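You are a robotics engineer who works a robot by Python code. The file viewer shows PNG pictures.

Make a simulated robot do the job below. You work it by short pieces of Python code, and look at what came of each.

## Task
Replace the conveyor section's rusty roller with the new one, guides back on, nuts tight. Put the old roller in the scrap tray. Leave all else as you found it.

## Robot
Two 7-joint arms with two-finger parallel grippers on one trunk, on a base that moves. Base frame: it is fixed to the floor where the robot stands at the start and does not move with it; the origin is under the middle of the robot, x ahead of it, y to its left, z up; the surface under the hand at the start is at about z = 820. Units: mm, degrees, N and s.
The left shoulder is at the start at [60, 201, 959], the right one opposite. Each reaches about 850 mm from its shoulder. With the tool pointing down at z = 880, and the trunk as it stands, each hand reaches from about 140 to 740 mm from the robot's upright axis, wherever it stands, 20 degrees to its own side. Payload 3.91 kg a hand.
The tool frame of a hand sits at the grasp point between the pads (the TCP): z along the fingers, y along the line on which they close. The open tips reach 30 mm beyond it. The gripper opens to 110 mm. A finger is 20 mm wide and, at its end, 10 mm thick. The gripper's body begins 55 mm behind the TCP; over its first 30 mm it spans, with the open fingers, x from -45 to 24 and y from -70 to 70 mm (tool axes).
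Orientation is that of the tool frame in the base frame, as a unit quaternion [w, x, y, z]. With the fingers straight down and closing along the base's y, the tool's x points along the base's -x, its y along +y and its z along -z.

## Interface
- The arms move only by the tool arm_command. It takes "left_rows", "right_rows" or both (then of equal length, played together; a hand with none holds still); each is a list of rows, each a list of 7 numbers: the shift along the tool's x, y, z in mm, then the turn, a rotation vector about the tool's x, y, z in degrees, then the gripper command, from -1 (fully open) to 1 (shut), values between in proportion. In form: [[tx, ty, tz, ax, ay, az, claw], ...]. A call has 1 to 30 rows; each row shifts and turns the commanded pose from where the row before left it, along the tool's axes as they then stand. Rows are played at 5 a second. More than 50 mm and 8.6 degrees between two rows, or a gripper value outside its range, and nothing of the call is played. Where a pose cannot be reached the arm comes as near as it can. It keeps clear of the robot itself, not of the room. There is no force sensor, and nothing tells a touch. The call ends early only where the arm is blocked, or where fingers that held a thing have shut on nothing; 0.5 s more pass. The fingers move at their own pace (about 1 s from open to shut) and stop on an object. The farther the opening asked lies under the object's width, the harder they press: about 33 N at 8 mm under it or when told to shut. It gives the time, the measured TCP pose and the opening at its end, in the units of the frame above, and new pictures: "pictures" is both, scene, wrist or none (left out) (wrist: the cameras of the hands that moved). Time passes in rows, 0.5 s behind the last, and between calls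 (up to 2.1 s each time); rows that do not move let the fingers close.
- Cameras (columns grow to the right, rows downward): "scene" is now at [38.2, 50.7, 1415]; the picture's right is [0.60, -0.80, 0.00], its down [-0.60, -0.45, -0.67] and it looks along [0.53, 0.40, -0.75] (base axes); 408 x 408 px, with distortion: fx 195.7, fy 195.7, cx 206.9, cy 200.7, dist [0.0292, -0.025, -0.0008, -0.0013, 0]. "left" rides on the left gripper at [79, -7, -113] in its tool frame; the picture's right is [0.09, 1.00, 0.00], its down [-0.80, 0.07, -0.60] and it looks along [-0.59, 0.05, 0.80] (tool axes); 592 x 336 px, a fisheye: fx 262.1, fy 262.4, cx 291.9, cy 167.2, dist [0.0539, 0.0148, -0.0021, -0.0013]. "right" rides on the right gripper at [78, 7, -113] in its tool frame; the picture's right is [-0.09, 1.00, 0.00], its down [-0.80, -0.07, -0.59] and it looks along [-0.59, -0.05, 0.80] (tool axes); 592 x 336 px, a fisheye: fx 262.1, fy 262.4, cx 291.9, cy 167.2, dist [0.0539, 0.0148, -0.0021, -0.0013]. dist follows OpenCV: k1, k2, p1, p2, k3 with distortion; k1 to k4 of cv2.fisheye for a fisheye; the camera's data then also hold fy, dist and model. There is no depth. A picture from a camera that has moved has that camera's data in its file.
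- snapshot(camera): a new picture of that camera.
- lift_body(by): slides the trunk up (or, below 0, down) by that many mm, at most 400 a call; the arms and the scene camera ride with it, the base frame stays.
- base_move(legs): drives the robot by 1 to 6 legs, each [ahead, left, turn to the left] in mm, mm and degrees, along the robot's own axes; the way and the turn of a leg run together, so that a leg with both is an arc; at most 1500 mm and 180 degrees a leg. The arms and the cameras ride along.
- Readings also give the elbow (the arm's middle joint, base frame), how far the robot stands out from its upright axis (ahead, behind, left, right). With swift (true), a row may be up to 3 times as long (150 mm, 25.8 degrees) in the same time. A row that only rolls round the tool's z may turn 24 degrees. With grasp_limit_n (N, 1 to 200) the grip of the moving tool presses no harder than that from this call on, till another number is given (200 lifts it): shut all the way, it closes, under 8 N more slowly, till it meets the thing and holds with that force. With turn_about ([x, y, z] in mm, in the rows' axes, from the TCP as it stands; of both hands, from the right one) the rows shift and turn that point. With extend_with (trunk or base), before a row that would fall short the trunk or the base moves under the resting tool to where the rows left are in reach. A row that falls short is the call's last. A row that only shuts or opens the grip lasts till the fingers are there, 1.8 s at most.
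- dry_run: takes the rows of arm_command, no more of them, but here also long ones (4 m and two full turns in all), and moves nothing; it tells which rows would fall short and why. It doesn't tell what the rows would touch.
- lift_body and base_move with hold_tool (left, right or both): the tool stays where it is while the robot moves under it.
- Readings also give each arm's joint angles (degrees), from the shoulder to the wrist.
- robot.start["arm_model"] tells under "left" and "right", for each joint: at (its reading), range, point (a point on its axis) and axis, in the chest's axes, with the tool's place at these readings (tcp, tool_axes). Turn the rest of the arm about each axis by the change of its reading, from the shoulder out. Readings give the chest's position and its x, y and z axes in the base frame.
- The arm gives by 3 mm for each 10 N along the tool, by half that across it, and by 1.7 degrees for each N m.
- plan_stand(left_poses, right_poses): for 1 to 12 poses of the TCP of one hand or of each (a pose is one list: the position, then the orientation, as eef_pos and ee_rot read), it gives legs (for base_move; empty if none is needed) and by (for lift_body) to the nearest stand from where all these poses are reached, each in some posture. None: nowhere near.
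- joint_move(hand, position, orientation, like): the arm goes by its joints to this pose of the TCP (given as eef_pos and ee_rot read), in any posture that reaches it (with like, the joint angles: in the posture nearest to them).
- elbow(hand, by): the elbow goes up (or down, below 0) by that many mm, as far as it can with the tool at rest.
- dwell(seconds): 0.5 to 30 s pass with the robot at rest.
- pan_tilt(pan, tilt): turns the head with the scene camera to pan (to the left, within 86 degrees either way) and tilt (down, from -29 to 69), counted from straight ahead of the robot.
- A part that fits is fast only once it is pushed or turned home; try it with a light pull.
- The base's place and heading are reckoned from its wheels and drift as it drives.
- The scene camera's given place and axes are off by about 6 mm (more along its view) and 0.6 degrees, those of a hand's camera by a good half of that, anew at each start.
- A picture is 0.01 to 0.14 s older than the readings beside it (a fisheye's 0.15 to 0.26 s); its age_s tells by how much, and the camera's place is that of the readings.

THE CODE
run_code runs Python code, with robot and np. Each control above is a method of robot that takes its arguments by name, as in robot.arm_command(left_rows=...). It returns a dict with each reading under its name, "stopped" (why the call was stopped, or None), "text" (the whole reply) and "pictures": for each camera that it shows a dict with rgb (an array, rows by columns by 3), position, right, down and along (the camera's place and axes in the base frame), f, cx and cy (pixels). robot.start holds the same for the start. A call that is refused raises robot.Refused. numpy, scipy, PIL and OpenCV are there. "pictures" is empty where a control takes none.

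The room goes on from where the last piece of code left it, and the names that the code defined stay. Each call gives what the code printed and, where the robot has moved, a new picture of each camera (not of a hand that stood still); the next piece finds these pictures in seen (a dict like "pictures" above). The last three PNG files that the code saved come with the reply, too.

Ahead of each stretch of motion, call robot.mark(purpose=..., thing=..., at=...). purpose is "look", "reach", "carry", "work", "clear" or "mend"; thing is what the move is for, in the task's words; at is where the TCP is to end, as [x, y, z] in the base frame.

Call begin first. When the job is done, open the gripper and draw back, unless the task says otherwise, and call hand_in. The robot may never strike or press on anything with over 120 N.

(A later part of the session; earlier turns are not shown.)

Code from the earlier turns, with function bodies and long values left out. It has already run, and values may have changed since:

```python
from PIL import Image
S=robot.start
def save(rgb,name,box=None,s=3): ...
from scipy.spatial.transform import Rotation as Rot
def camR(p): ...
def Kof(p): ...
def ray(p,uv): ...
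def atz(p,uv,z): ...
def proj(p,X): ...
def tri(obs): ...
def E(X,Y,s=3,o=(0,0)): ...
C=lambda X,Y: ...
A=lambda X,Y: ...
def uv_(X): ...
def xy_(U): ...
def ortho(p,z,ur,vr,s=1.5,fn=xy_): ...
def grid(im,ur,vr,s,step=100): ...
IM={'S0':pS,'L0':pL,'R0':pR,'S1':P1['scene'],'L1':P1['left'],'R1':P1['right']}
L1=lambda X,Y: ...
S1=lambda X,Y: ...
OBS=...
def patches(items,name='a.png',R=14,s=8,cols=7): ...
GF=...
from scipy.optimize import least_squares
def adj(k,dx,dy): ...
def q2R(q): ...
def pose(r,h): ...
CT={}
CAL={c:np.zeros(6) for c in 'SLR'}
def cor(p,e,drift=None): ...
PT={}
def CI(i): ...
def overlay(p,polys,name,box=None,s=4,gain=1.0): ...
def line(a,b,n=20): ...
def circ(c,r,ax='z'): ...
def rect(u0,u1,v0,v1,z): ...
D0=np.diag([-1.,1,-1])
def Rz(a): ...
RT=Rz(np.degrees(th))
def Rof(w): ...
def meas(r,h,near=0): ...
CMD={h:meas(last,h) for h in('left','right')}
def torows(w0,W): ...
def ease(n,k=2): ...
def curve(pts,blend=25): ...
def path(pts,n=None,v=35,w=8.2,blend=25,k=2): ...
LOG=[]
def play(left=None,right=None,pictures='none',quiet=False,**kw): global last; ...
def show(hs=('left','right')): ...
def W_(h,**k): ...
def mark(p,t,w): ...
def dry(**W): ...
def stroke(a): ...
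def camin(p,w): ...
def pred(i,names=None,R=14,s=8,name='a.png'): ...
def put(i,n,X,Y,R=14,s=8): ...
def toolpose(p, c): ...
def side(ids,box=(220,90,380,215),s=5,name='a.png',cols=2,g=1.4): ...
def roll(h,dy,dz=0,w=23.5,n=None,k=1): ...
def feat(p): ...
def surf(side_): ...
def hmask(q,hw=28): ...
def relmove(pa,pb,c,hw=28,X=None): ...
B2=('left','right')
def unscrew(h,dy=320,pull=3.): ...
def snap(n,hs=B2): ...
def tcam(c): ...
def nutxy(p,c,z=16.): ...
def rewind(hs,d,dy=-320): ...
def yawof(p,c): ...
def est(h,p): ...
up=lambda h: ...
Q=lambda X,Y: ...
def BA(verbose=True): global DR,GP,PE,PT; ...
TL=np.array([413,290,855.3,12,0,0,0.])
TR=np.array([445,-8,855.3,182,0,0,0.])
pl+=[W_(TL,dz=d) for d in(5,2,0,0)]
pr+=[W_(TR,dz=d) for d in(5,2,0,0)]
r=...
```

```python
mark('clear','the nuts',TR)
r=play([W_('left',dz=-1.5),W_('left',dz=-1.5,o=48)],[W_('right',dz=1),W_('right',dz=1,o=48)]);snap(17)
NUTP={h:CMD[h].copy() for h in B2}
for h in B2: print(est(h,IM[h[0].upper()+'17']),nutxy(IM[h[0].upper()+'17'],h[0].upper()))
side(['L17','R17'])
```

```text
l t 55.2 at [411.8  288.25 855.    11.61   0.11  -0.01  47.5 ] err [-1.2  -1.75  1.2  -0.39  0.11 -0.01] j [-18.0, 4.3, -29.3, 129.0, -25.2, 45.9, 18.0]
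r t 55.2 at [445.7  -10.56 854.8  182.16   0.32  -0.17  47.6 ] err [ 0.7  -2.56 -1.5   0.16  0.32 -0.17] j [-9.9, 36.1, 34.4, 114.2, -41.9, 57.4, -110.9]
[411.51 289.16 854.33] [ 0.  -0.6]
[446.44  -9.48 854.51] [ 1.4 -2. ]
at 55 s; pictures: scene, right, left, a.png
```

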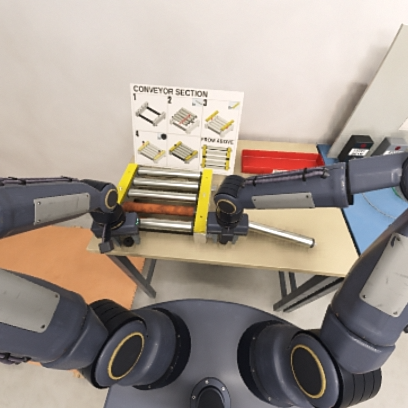

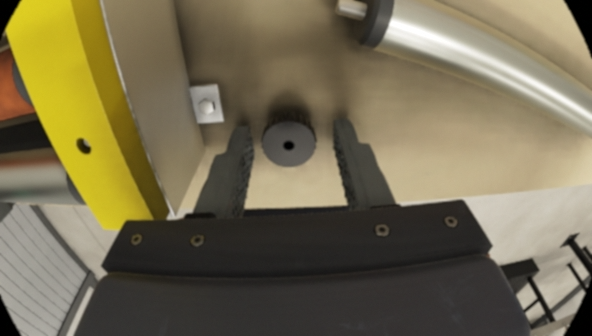

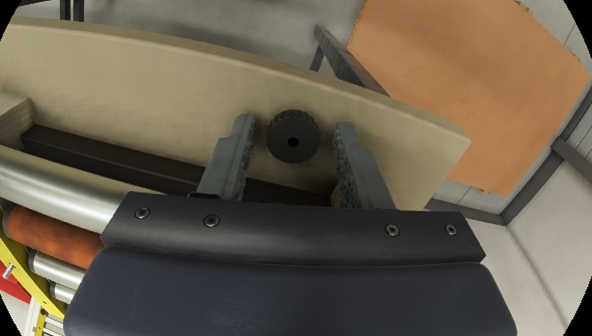

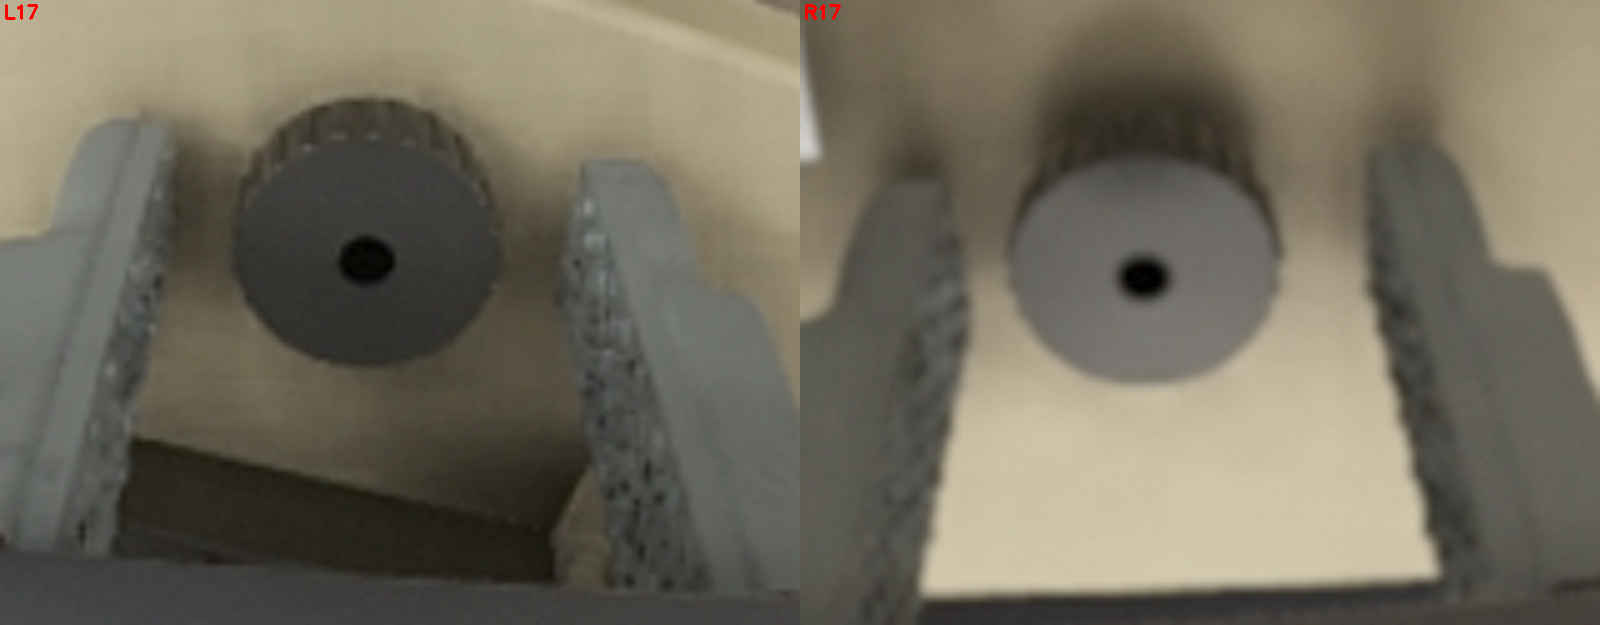

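```python
GL=np.array([543.3,351.3,913.8,0,0,0,48.]);GR=np.array([595.8,67.2,915.2,180,0,0,48.])
mark('reach','the guides',GR)
pl=path([CMD['left'],W_('left',z=955),W_(GL,z=955),W_(GL,z=932)],v=30,blend=25,k=1)
pr=path([CMD['right'],W_('right',z=958),W_(GR,z=958),W_(GR,z=933.4)],n=len(pl),v=30,blend=25,k=1)
pl=path([CMD['left'],W_('left',z=955),W_(GL,z=955),W_(GL,z=932)],n=len(pr),v=30,blend=25,k=1)
print(np.array(pl)[:,:3],np.array(pr)[:,:3])
r=play(pl+pl[-1:],pr+pr[-1:]);snap(18)
U0=569.2
M=[]
for v in(67.5,351.3):
    M+=[rect(U0-130,U0+130,v-17,v+17,894.7),circ([U0,v,910],3),circ([U0,v,894.7],3.5),circ([U0-82.8,v,894.7],3.3),circ([U0+82.8,v,894.7],3.3)]
for k in range(-2,3):
    for v in(93,325.8): M+=[circ([U0+54*k,v,874],16,'v')]
overlay(CI('L18'),M,'a.png',(140,0,440,220),5);overlay(CI('R18'),M,'b.png',(140,0,440,220),5)
overlay(CI('R17'),M+[rect(U0-130,U0+130,50.5,84.5,882.7),line([U0-135,50,821],[U0+130,50,821])],'c.png',(0,0,300,240),5)
```

```text
[[413.   290.   866.43]
 [413.   290.   891.7 ]
 [413.   290.   916.96]
 [414.78 290.84 942.  ]
 [432.86 299.34 954.85]
 [455.72 310.1  955.  ]
 [478.58 320.85 955.  ]
 [501.44 331.61 955.  ]
 [524.31 342.36 954.91]
 [543.19 351.25 944.63]
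 [543.3  351.3  932.  ]] [[445.    -8.   870.25]
 [445.    -8.   898.15]
 [445.    -8.   926.05]
 [451.07  -4.97 952.18]
 [474.8    6.86 958.  ]
 [499.77  19.31 958.  ]
 [524.74  31.76 958.  ]
 [549.71  44.22 958.  ]
 [574.68  56.67 957.97]
 [595.66  67.13 947.34]
 [595.8   67.2  933.4 ]]
l t 58.1 at [543.87 348.69 932.4   -0.07   0.36   0.05  47.5 ] err [ 0.57 -2.61  0.4  -0.07  0.36  0.05] j [-13.6, 17.9, -31.3, 94.0, -11.3, 65.3, -11.8]
r t 58.1 at [596.41  65.16 931.3  180.29   0.     0.    47.6 ] err [ 0.61 -2.04 -2.1   0.29  0.    0.  ] j [-18.3, 53.0, 33.1, 68.5, -40.8, 82.4, -125.0]
at 58 s; pictures: scene, right, left, a.png, b.png, c.png
```

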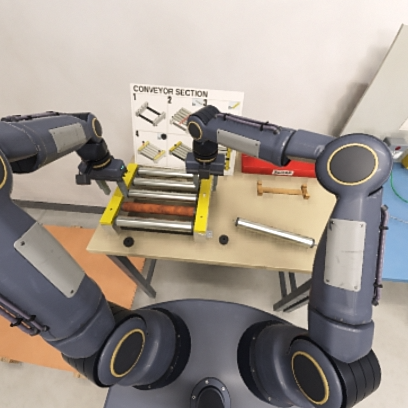

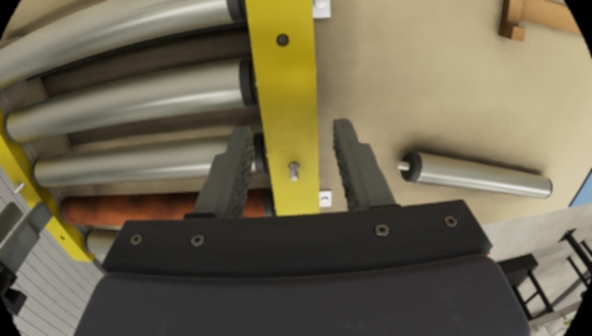

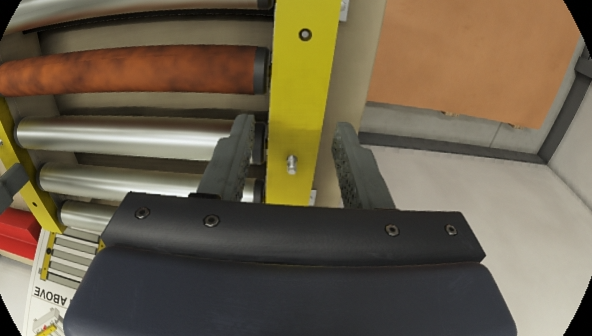

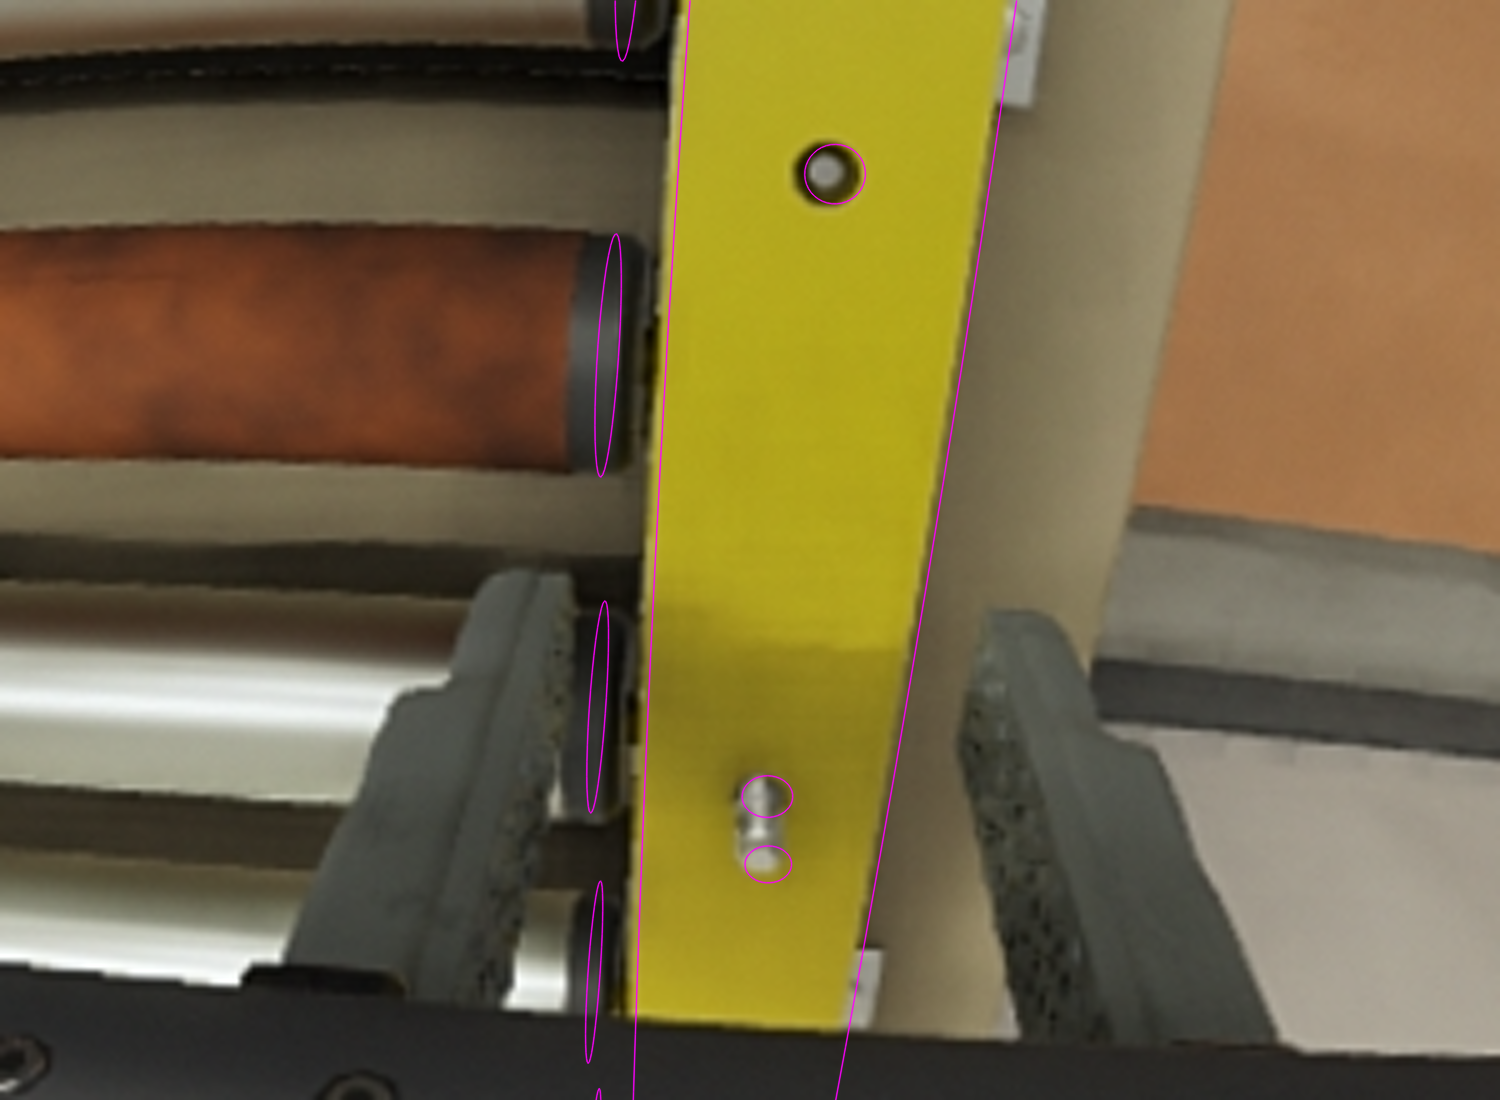

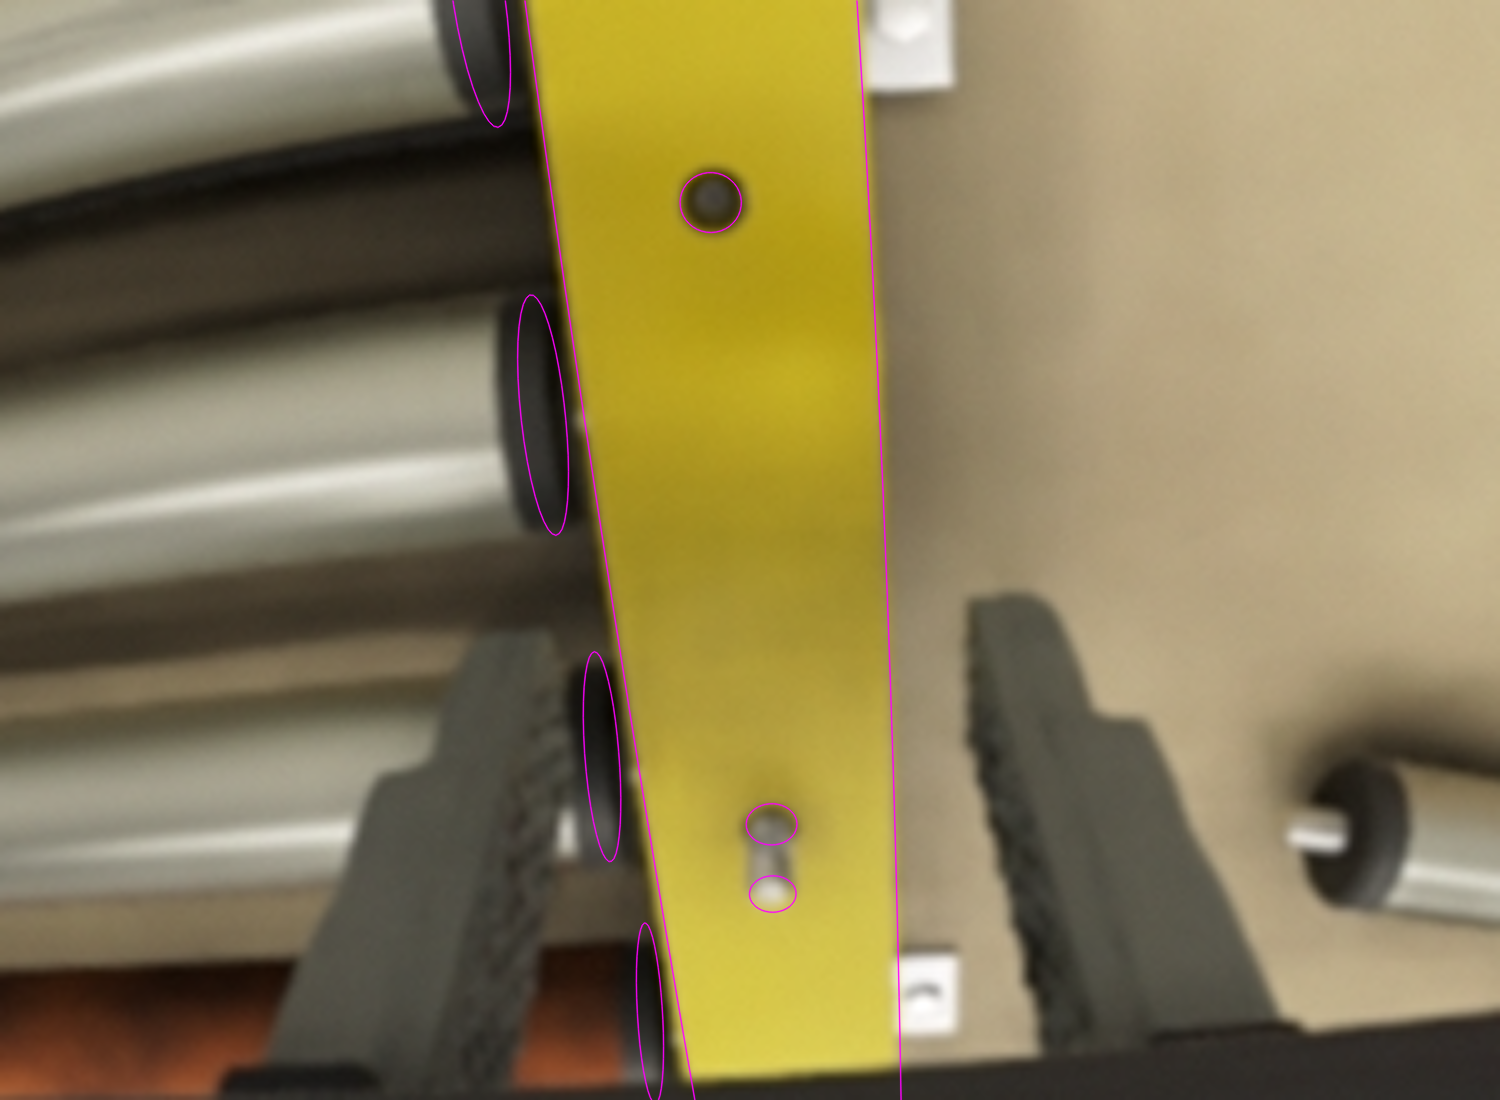

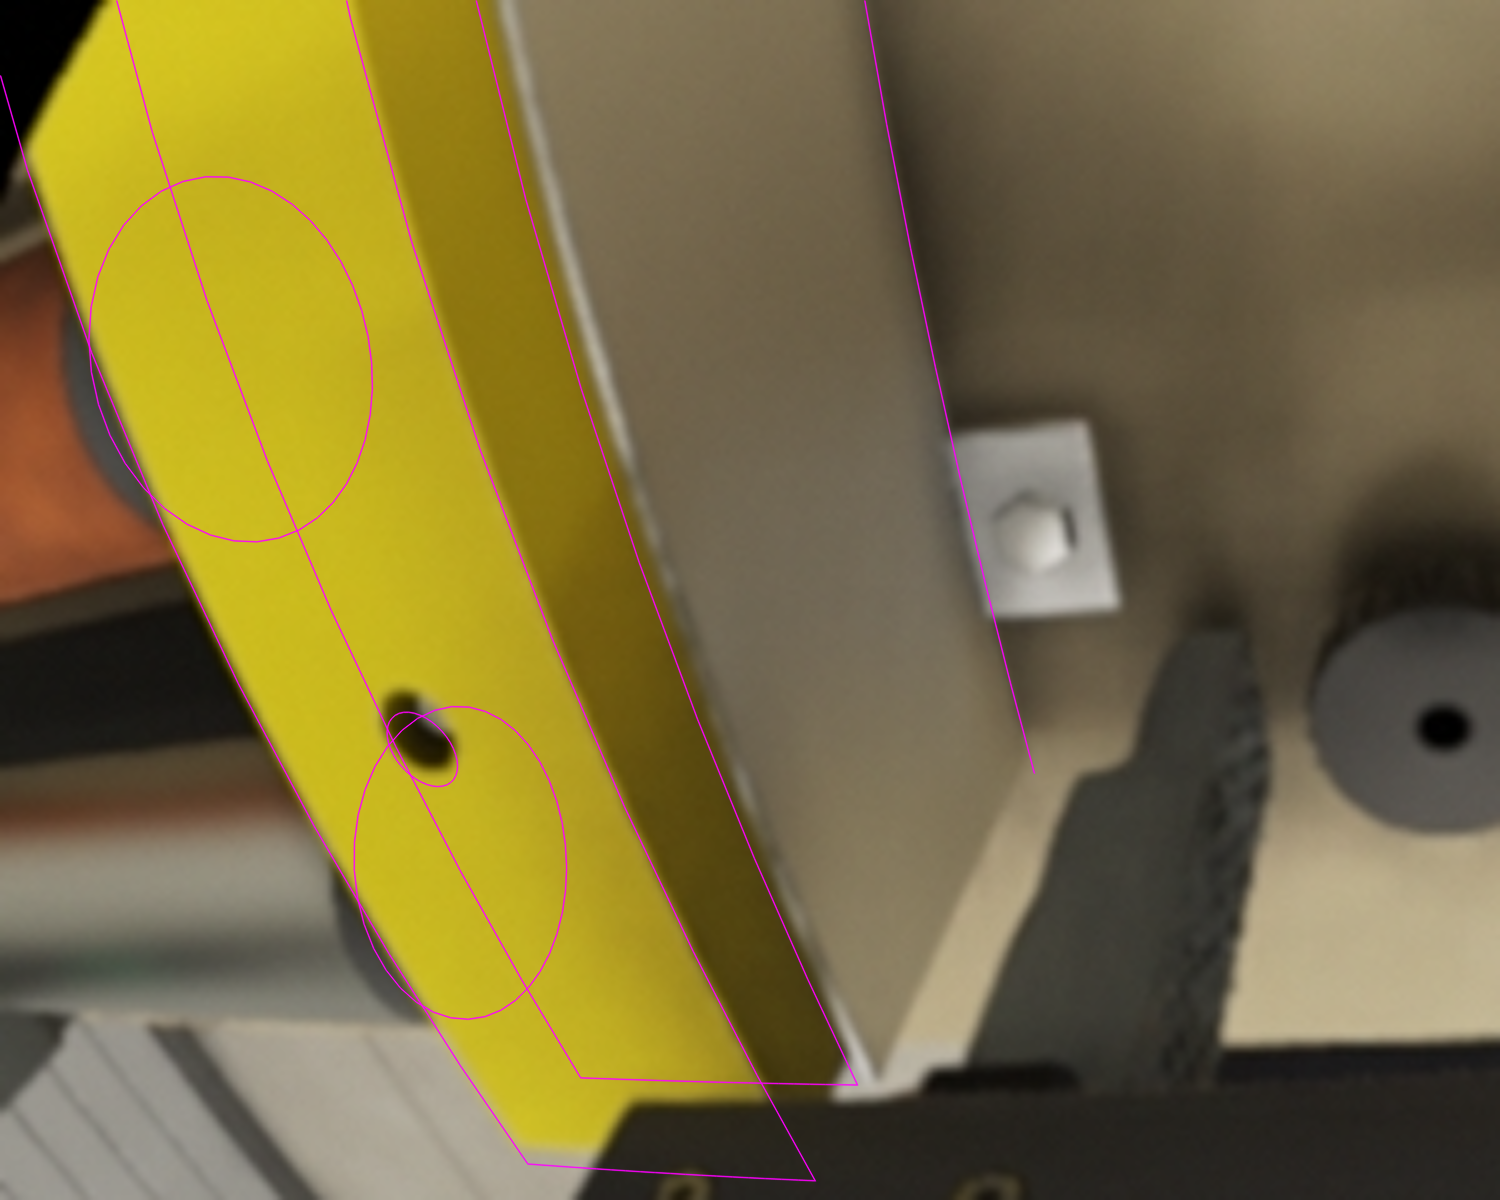

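```python
def locate(i,pairs,sig=.4,show=True):
    c=i[0];p0=cor(IM[i],CAL[c]);X=np.array([xy_(a) for a,b in pairs]);q=np.array([b for a,b in pairs])
    f=lambda e:np.r_[((proj(cor(p0,e),X).reshape(-1,2)-q)/sig).ravel(),e/[.8,.8,.8,.17,.17,.17]]
    e=least_squares(f,np.zeros(6)).x;PE[i]=e;t,Rm=toolpose(cor(p0,e),c)
    B=RT.T@Rm@D0;o=np.r_[uv_(t),np.degrees(np.arctan2(B[1,0],B[0,0])),-57.3*B[1,2],57.3*B[0,2]]
    if show: print(i,'tool',o,'res',(f(e)[:-6]*sig).round(1))
    return o
V=lambda X,Y:E(X,Y,5,(140,0))
oL=locate('L18',[([486.8,351.6,894.7],V(829,174)),([569.5,351.3,894.7],V(762,796))])
oR=locate('R18',[([651.6,67.2,894.7],V(712,200)),([569.0,67.5,894.7],V(771,825))])
print(CMD)
wl=np.array([542.5,351.35,914.0,-.1,0,0]);wr=np.array([596.0,67.4,914.0,179.85,0,0])
def tgt(h,o,w):
    d=np.array(w[:6],float)-o;d[3]=(d[3]+180)%360-180;d[3:]*=.6;return CMD[h]+np.r_[d,0]
GL=tgt('left',oL,wl);GR=tgt('right',oR,wr);print(GL,GR)
mark('reach','the guides',GR)
pl=path([CMD['left'],GL],v=8,k=1);pr=path([CMD['right'],GR],n=len(pl),v=8,k=1)
r=play(pl+[GL],pr+[GR]);snap(19)
r=play([W_('left',o=0)],[W_('right',o=0)]);snap(20)
side(['L19','R19','L20','R20'],box=(190,0,400,215),s=3.5,g=1.2)
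for c in'LR': print(relmove(IM[c+'19'],IM[c+'20'],c,hw=45),est({'L':'left','R':'right'}[c],IM[c+'20']))
```

```text
L18 tool [543.46 350.21 932.01  -0.17   0.22   0.11] res [ 0.2  0.1 -0.1 -0. ]
R18 tool [ 596.19   66.32  932.   -179.74   -0.02    0.08] res [ 0.1  0.2 -0.  -0.2]
{'left': array([543.3, 351.3, 932. ,   0. ,   0. ,   0. ,  48. ]), 'right': array([595.8,  67.2, 933.4, 180. ,   0. ,   0. ,  48. ])}
[542.34 352.44 913.99   0.04  -0.13  -0.07  48.  ] [595.61  68.28 915.4  179.75   0.01  -0.05  48.  ]
l t 59.3 at [541.89 351.37 914.3   -0.07   0.36   0.05  47.5 ] err [-0.45 -1.07  0.31 -0.11  0.49  0.12] j [-12.3, 19.1, -31.3, 95.6, -10.8, 62.2, -12.5]
r t 59.3 at [597.42  68.09 913.3  179.82  -0.09   0.13  47.6 ] err [ 1.81 -0.19 -2.1   0.07 -0.1   0.18] j [-18.0, 54.1, 32.5, 70.0, -41.4, 80.1, -123.8]
l t 60.4 at [541.86 351.28 914.3   -0.07   0.07  -0.25  33.  ] err [-0.48 -1.17  0.31 -0.11  0.21 -0.18] j [-12.3, 19.0, -31.3, 95.8, -10.7, 61.8, -12.6]
r t 60.4 at [596.54  66.07 914.5  179.93   0.34  -0.06  33.1 ] err [ 0.93 -2.21 -0.9   0.18  0.33 -0.02] j [-17.8, 53.9, 32.6, 70.3, -41.3, 79.7, -123.8]
[ 0.2  -0.58 -1.23  0.06 -0.24 -0.14] [542.93 351.71 914.39]
[ 0.48 -0.94  1.32  0.13  0.03 -0.21] [596.49  67.36 914.95]
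at 60 s; pictures: scene, right, left, a.png
```

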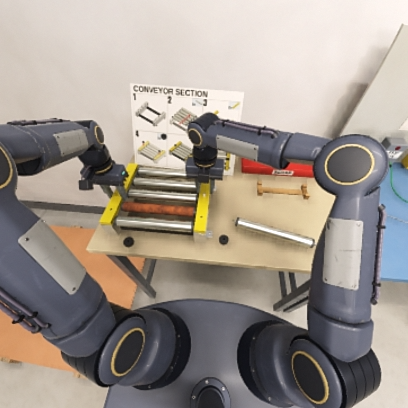

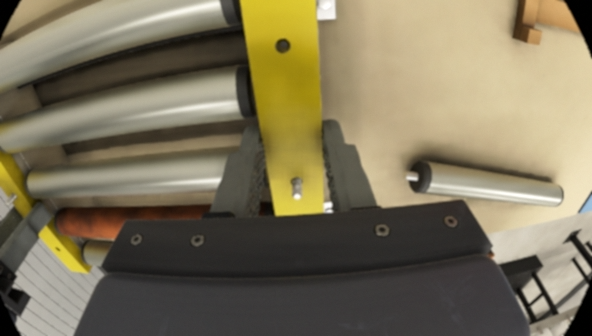

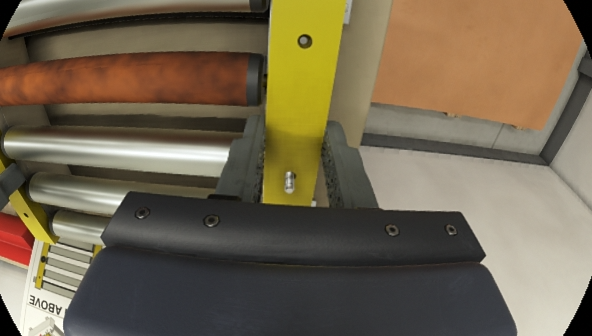

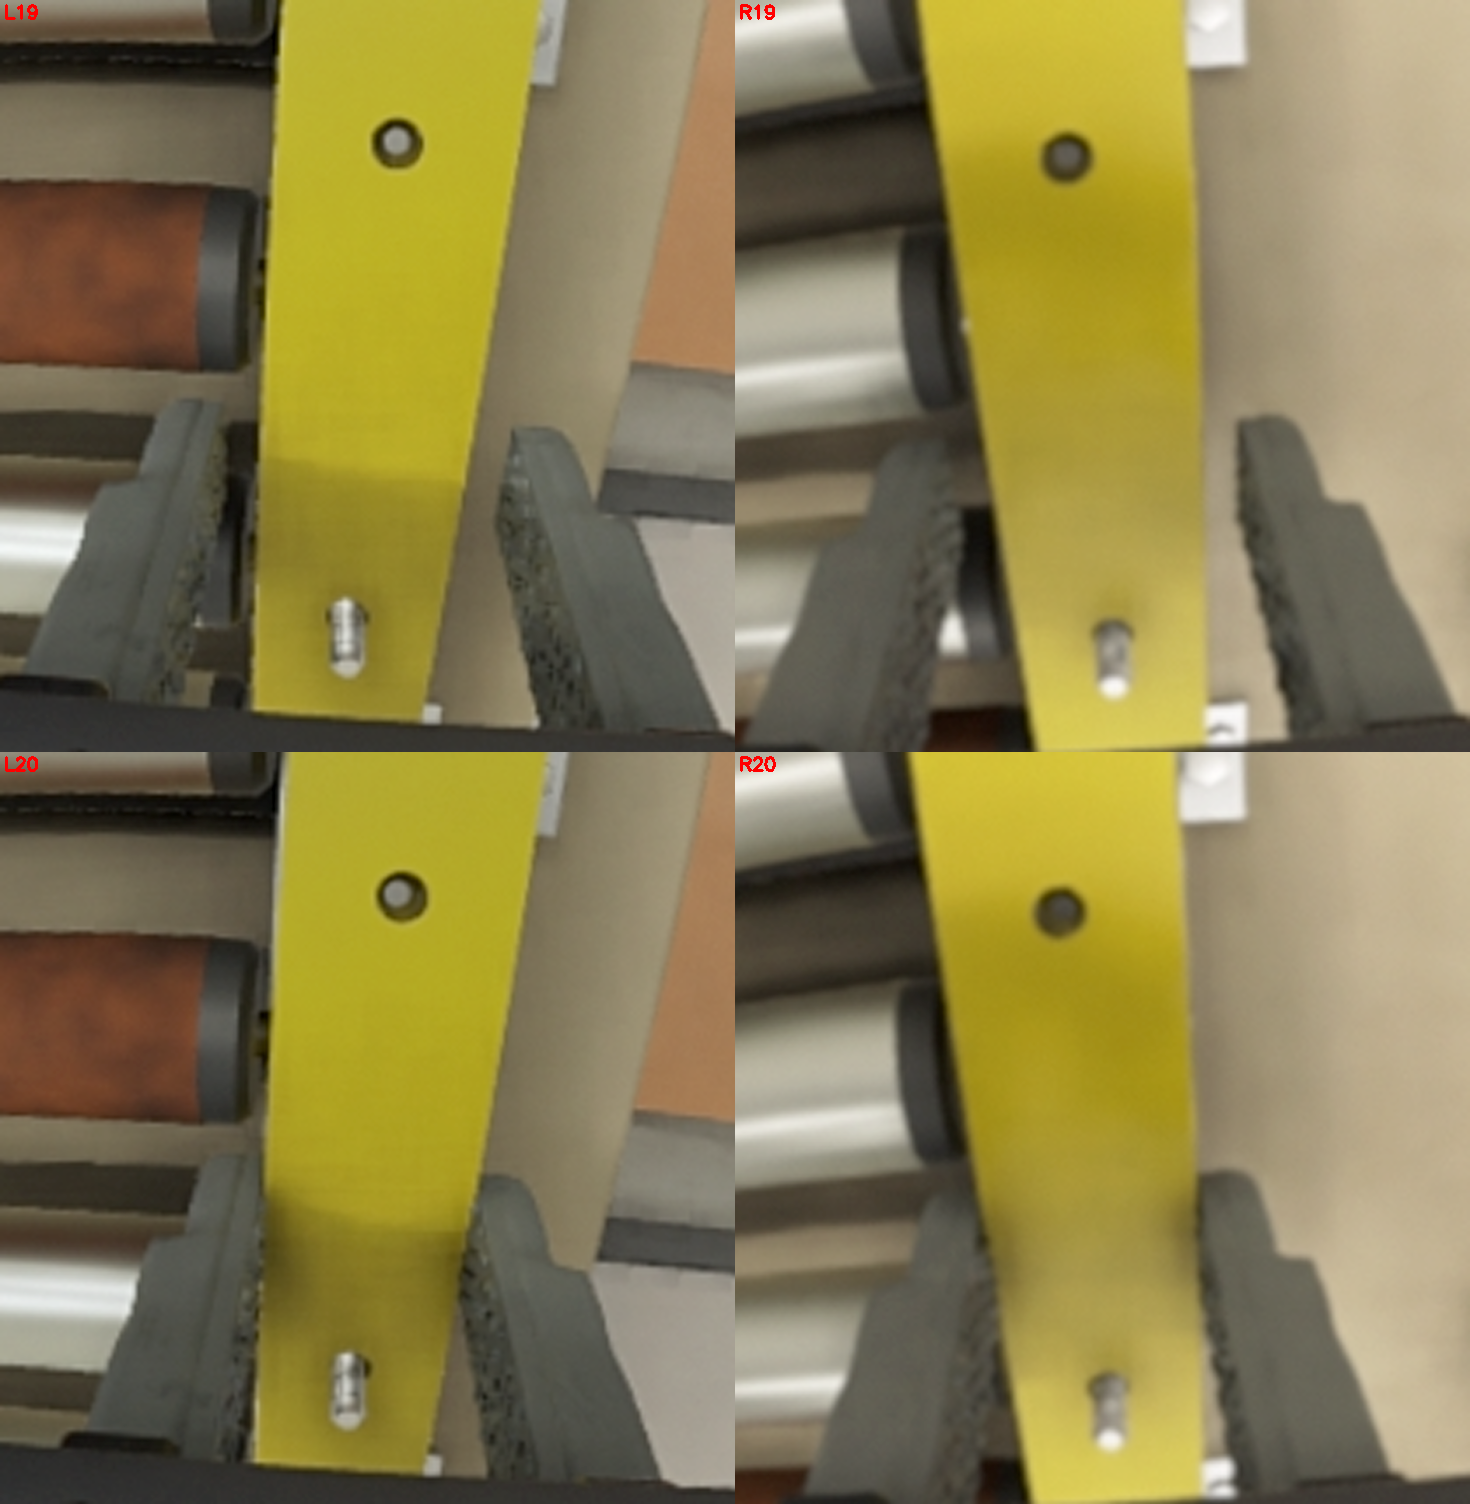

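```python
GL=W_('left',dv=-.5);GR=W_('right',dv=-.7)
mark('carry','the guides',W_(GR,dz=36))
r=play([W_(GL,dz=d) for d in(1.5,4,7,10,14)],[W_(GR,dz=d) for d in(1.5,4,7,10,14)]);snap(21)
side(['L20','R20','L21','R21'],box=(190,0,400,215),s=3.5,g=1.2)
```

```text
l t 61.7 at [539.98 351.13 927.9   -0.07   0.11  -0.02  33.  ] err [-2.36 -0.81 -0.09 -0.11  0.25  0.05] j [-13.1, 17.8, -31.2, 94.6, -11.3, 64.5, -12.1]
r t 61.7 at [595.49  66.68 930.   179.82   0.41  -0.31  33.1 ] err [-0.12 -0.9   0.6   0.07  0.4  -0.26] j [-18.3, 53.1, 32.9, 69.0, -40.7, 81.5, -124.3]
at 62 s; pictures: scene, right, left, a.png
```

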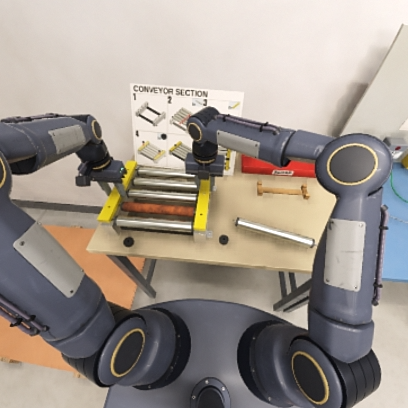

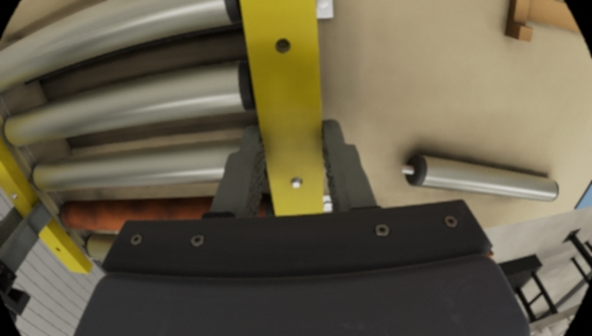

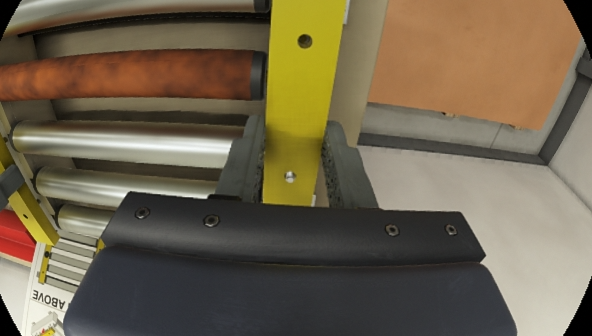

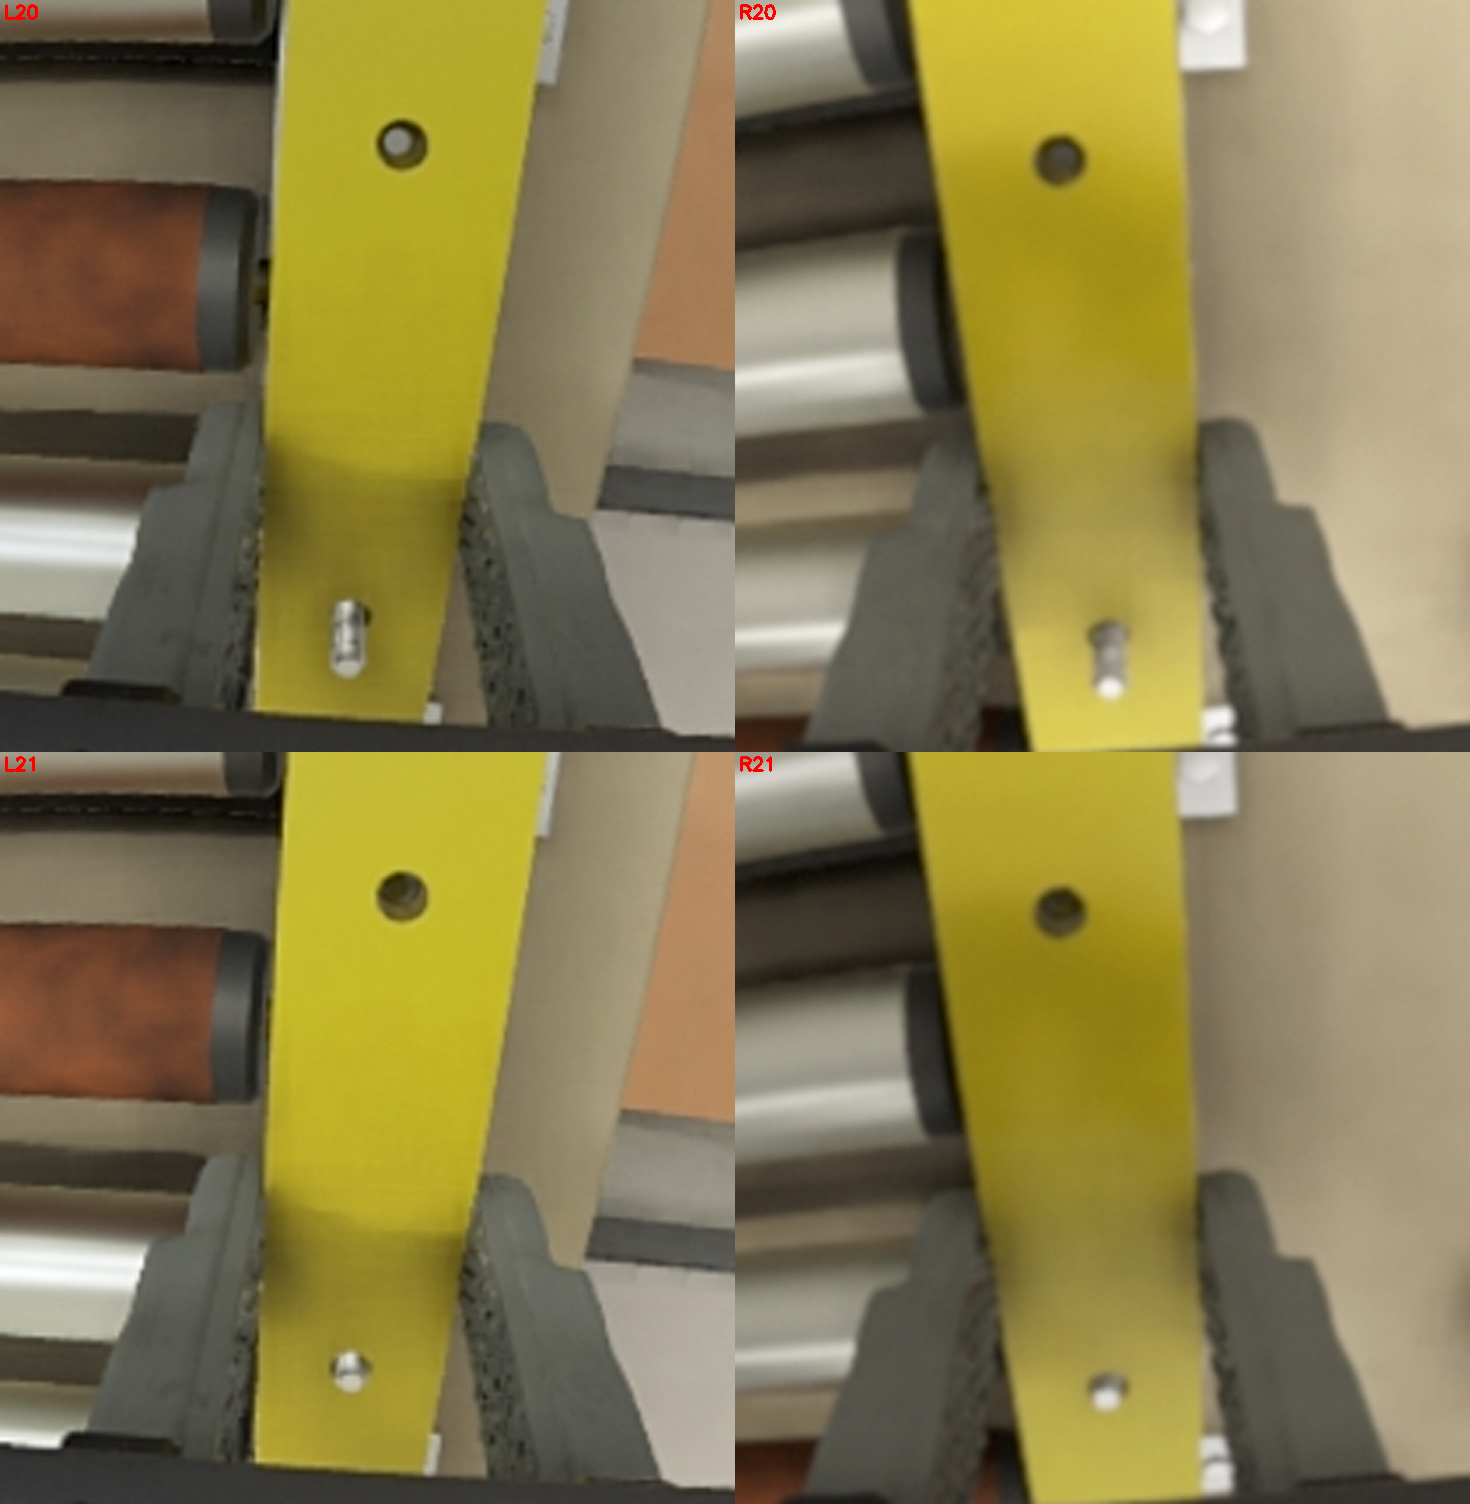

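```python
r=play([W_(GL,dz=d) for d in(18,23,28,33,33)],[W_(GR,dz=d) for d in(18,23,28,33,33)]);snap(22)
side(['L22','R22'],box=(190,0,400,215),s=3.5,g=1.2)
IM['S22']=robot.snapshot(camera='scene')['pictures']['scene']
Image.fromarray(grid(ortho(CI('S22'),821,(350,950),(-450,450),1.5),(350,950),(-450,450),1.5,50)).save('b.png')
```

```text
l t 63.1 at [542.08 351.3  947.6   -0.07   0.11  -0.02  33.  ] err [-0.26 -0.64  0.61 -0.11  0.25  0.05] j [-14.0, 16.5, -31.0, 92.6, -11.9, 67.9, -11.7]
r t 63.1 at [595.45  67.98 947.6  179.82   0.41  -0.31  33.1 ] err [-0.16  0.4  -0.8   0.07  0.4  -0.26] j [-19.1, 52.1, 33.3, 66.9, -40.0, 84.2, -125.1]
at 63 s; pictures: scene, right, left, a.png, b.png
```

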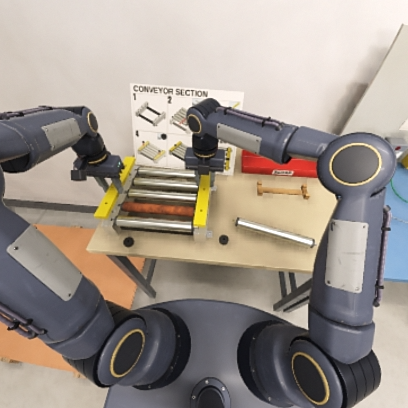

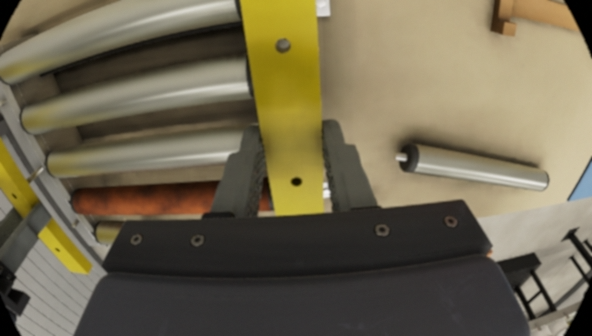

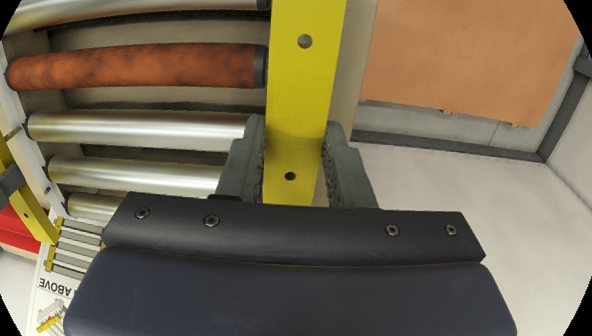

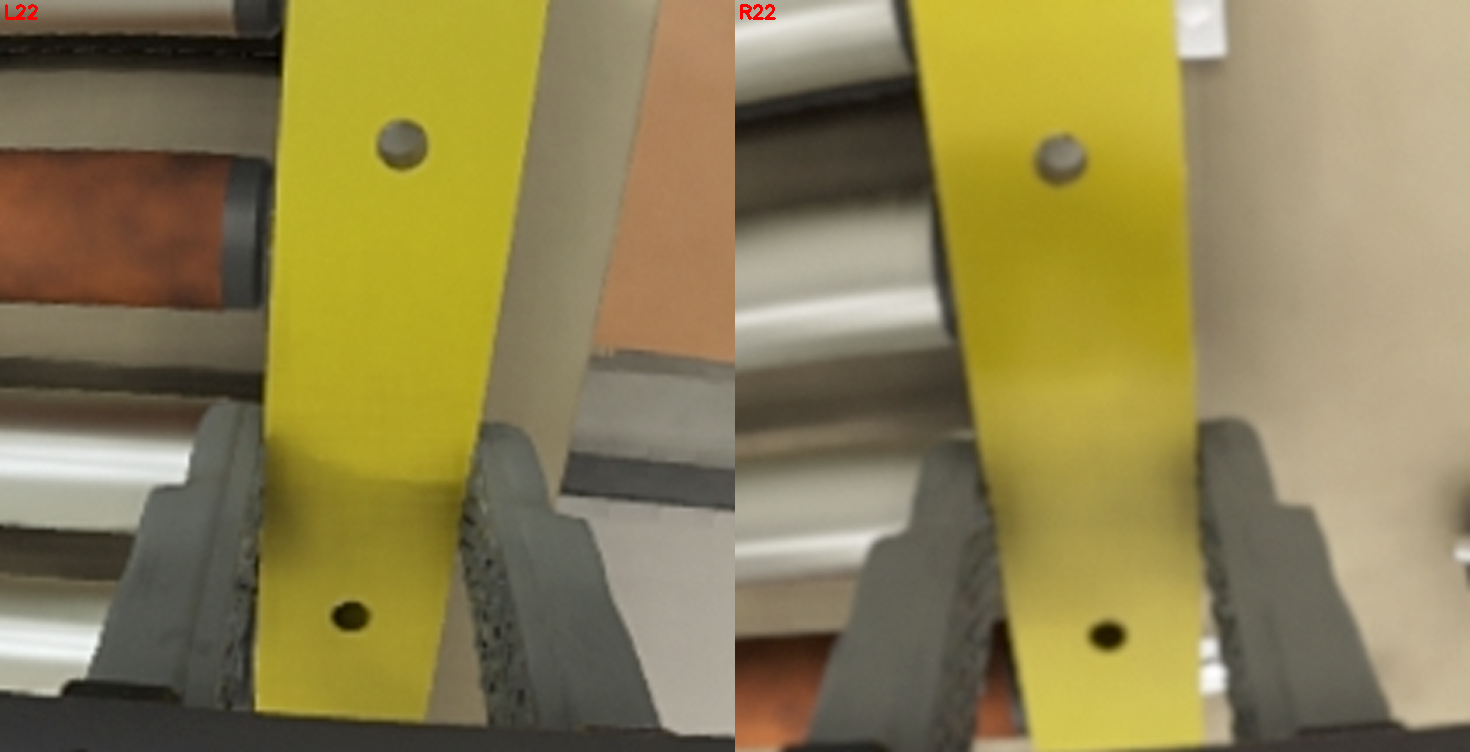

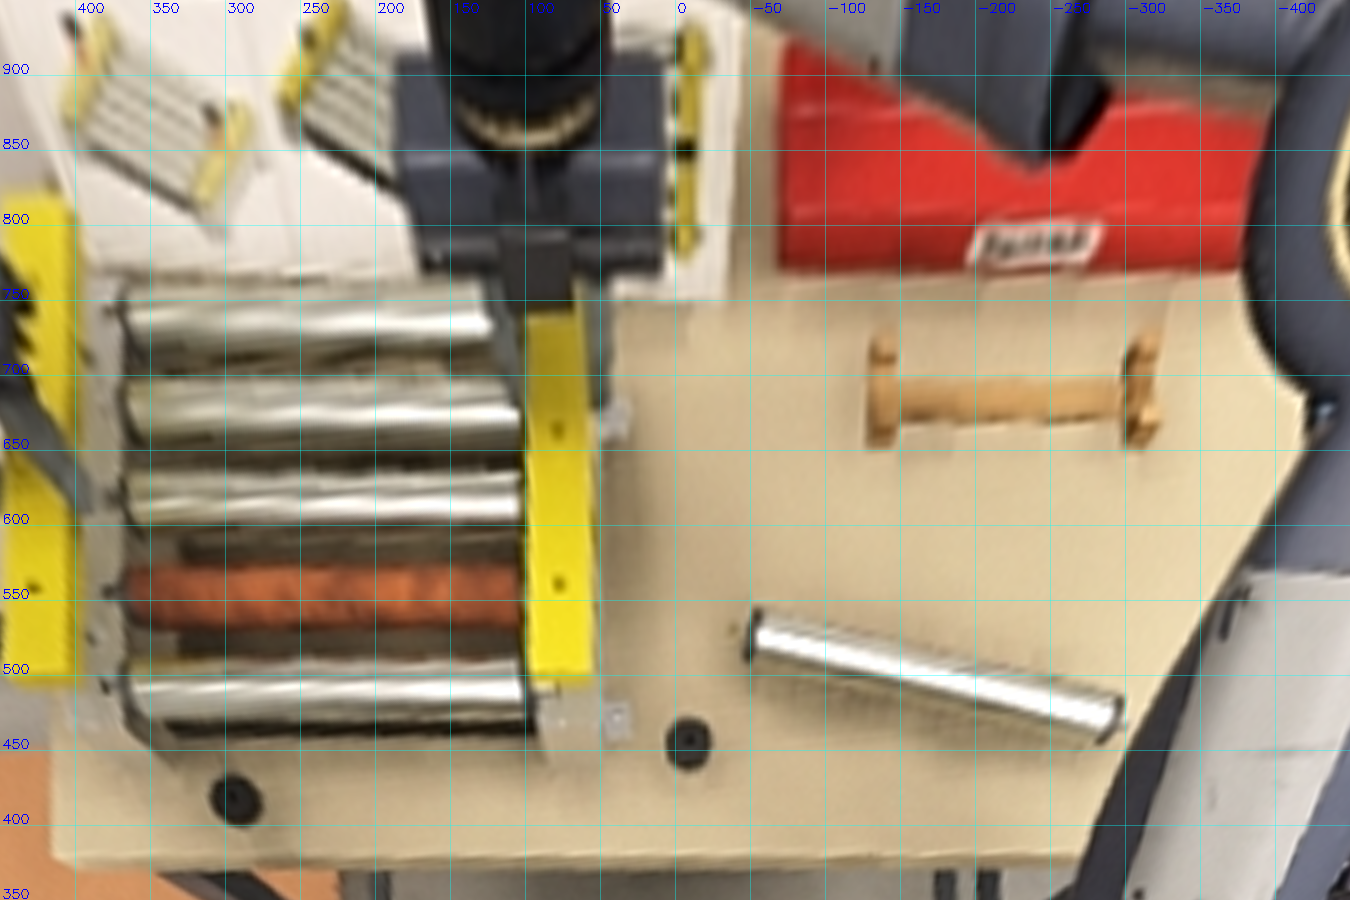

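```python
TG=np.array([596,-160,853.6,90,0,0,0.])
pr=path([CMD['right'],W_(GR,dz=55),W_(TG,z=965,y=100),W_(TG,dz=10)],blend=35,k=1)+[W_(TG,dz=d) for d in(5,2,0)]
pl=path([CMD['left'],W_(GL,dz=50),W_(GL,dz=50,dv=75)],v=20,blend=10,k=1)
print(np.array(pr)[:,:4])
r=dry(left=pl+pl[-1:]*(len(pr)-len(pl)),right=pr)
if 'every row is in reach' in r['text']:
    mark('carry','the guides',TG)
    r=play(pl,pr);snap(23);print(est('right',IM['R23']))
    save(IM['L23']['rgb'],'a.png',(0,0,300,220),5)
```

```text
[[ 595.61   65.02  964.48  178.85]
 [ 595.65   42.36  969.53  170.91]
 [ 595.69   19.69  969.26  162.97]
 [ 595.73   -2.97  968.73  155.03]
 [ 595.77  -25.63  968.19  147.09]
 [ 595.81  -48.29  967.65  139.15]
 [ 595.85  -70.95  967.11  131.2 ]
 [ 595.89  -93.61  966.58  123.26]
 [ 595.92 -116.28  966.04  115.32]
 [ 595.96 -138.46  963.8   107.38]
 [ 595.99 -156.77  947.91   99.44]
 [ 596.   -160.    914.44   95.01]
 [ 596.   -160.    880.55   91.67]
 [ 596.   -160.    863.6    90.  ]
 [ 596.   -160.    858.6    90.  ]
 [ 596.   -160.    855.6    90.  ]
 [ 596.   -160.    853.6    90.  ]]
every row is in reach
l t 66.6 at [542.72 425.93 966.3   -0.07   0.11  -0.02  33.  ] err [ 0.38 -1.01  2.31 -0.11  0.25  0.05] j [-4.9, 18.0, -32.6, 83.2, -8.9, 72.7, -23.7]
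r t 66.6 at [ 596.2  -160.69  854.7    90.39   -0.13    0.19   33.1 ] err [ 0.2  -0.69  1.1   0.39 -0.13  0.19] j [0.1, 35.8, 13.5, 93.4, -32.3, 60.1, -60.6]
[ 596.48 -160.13  853.74]
at 67 s; pictures: scene, right, left, a.png
```

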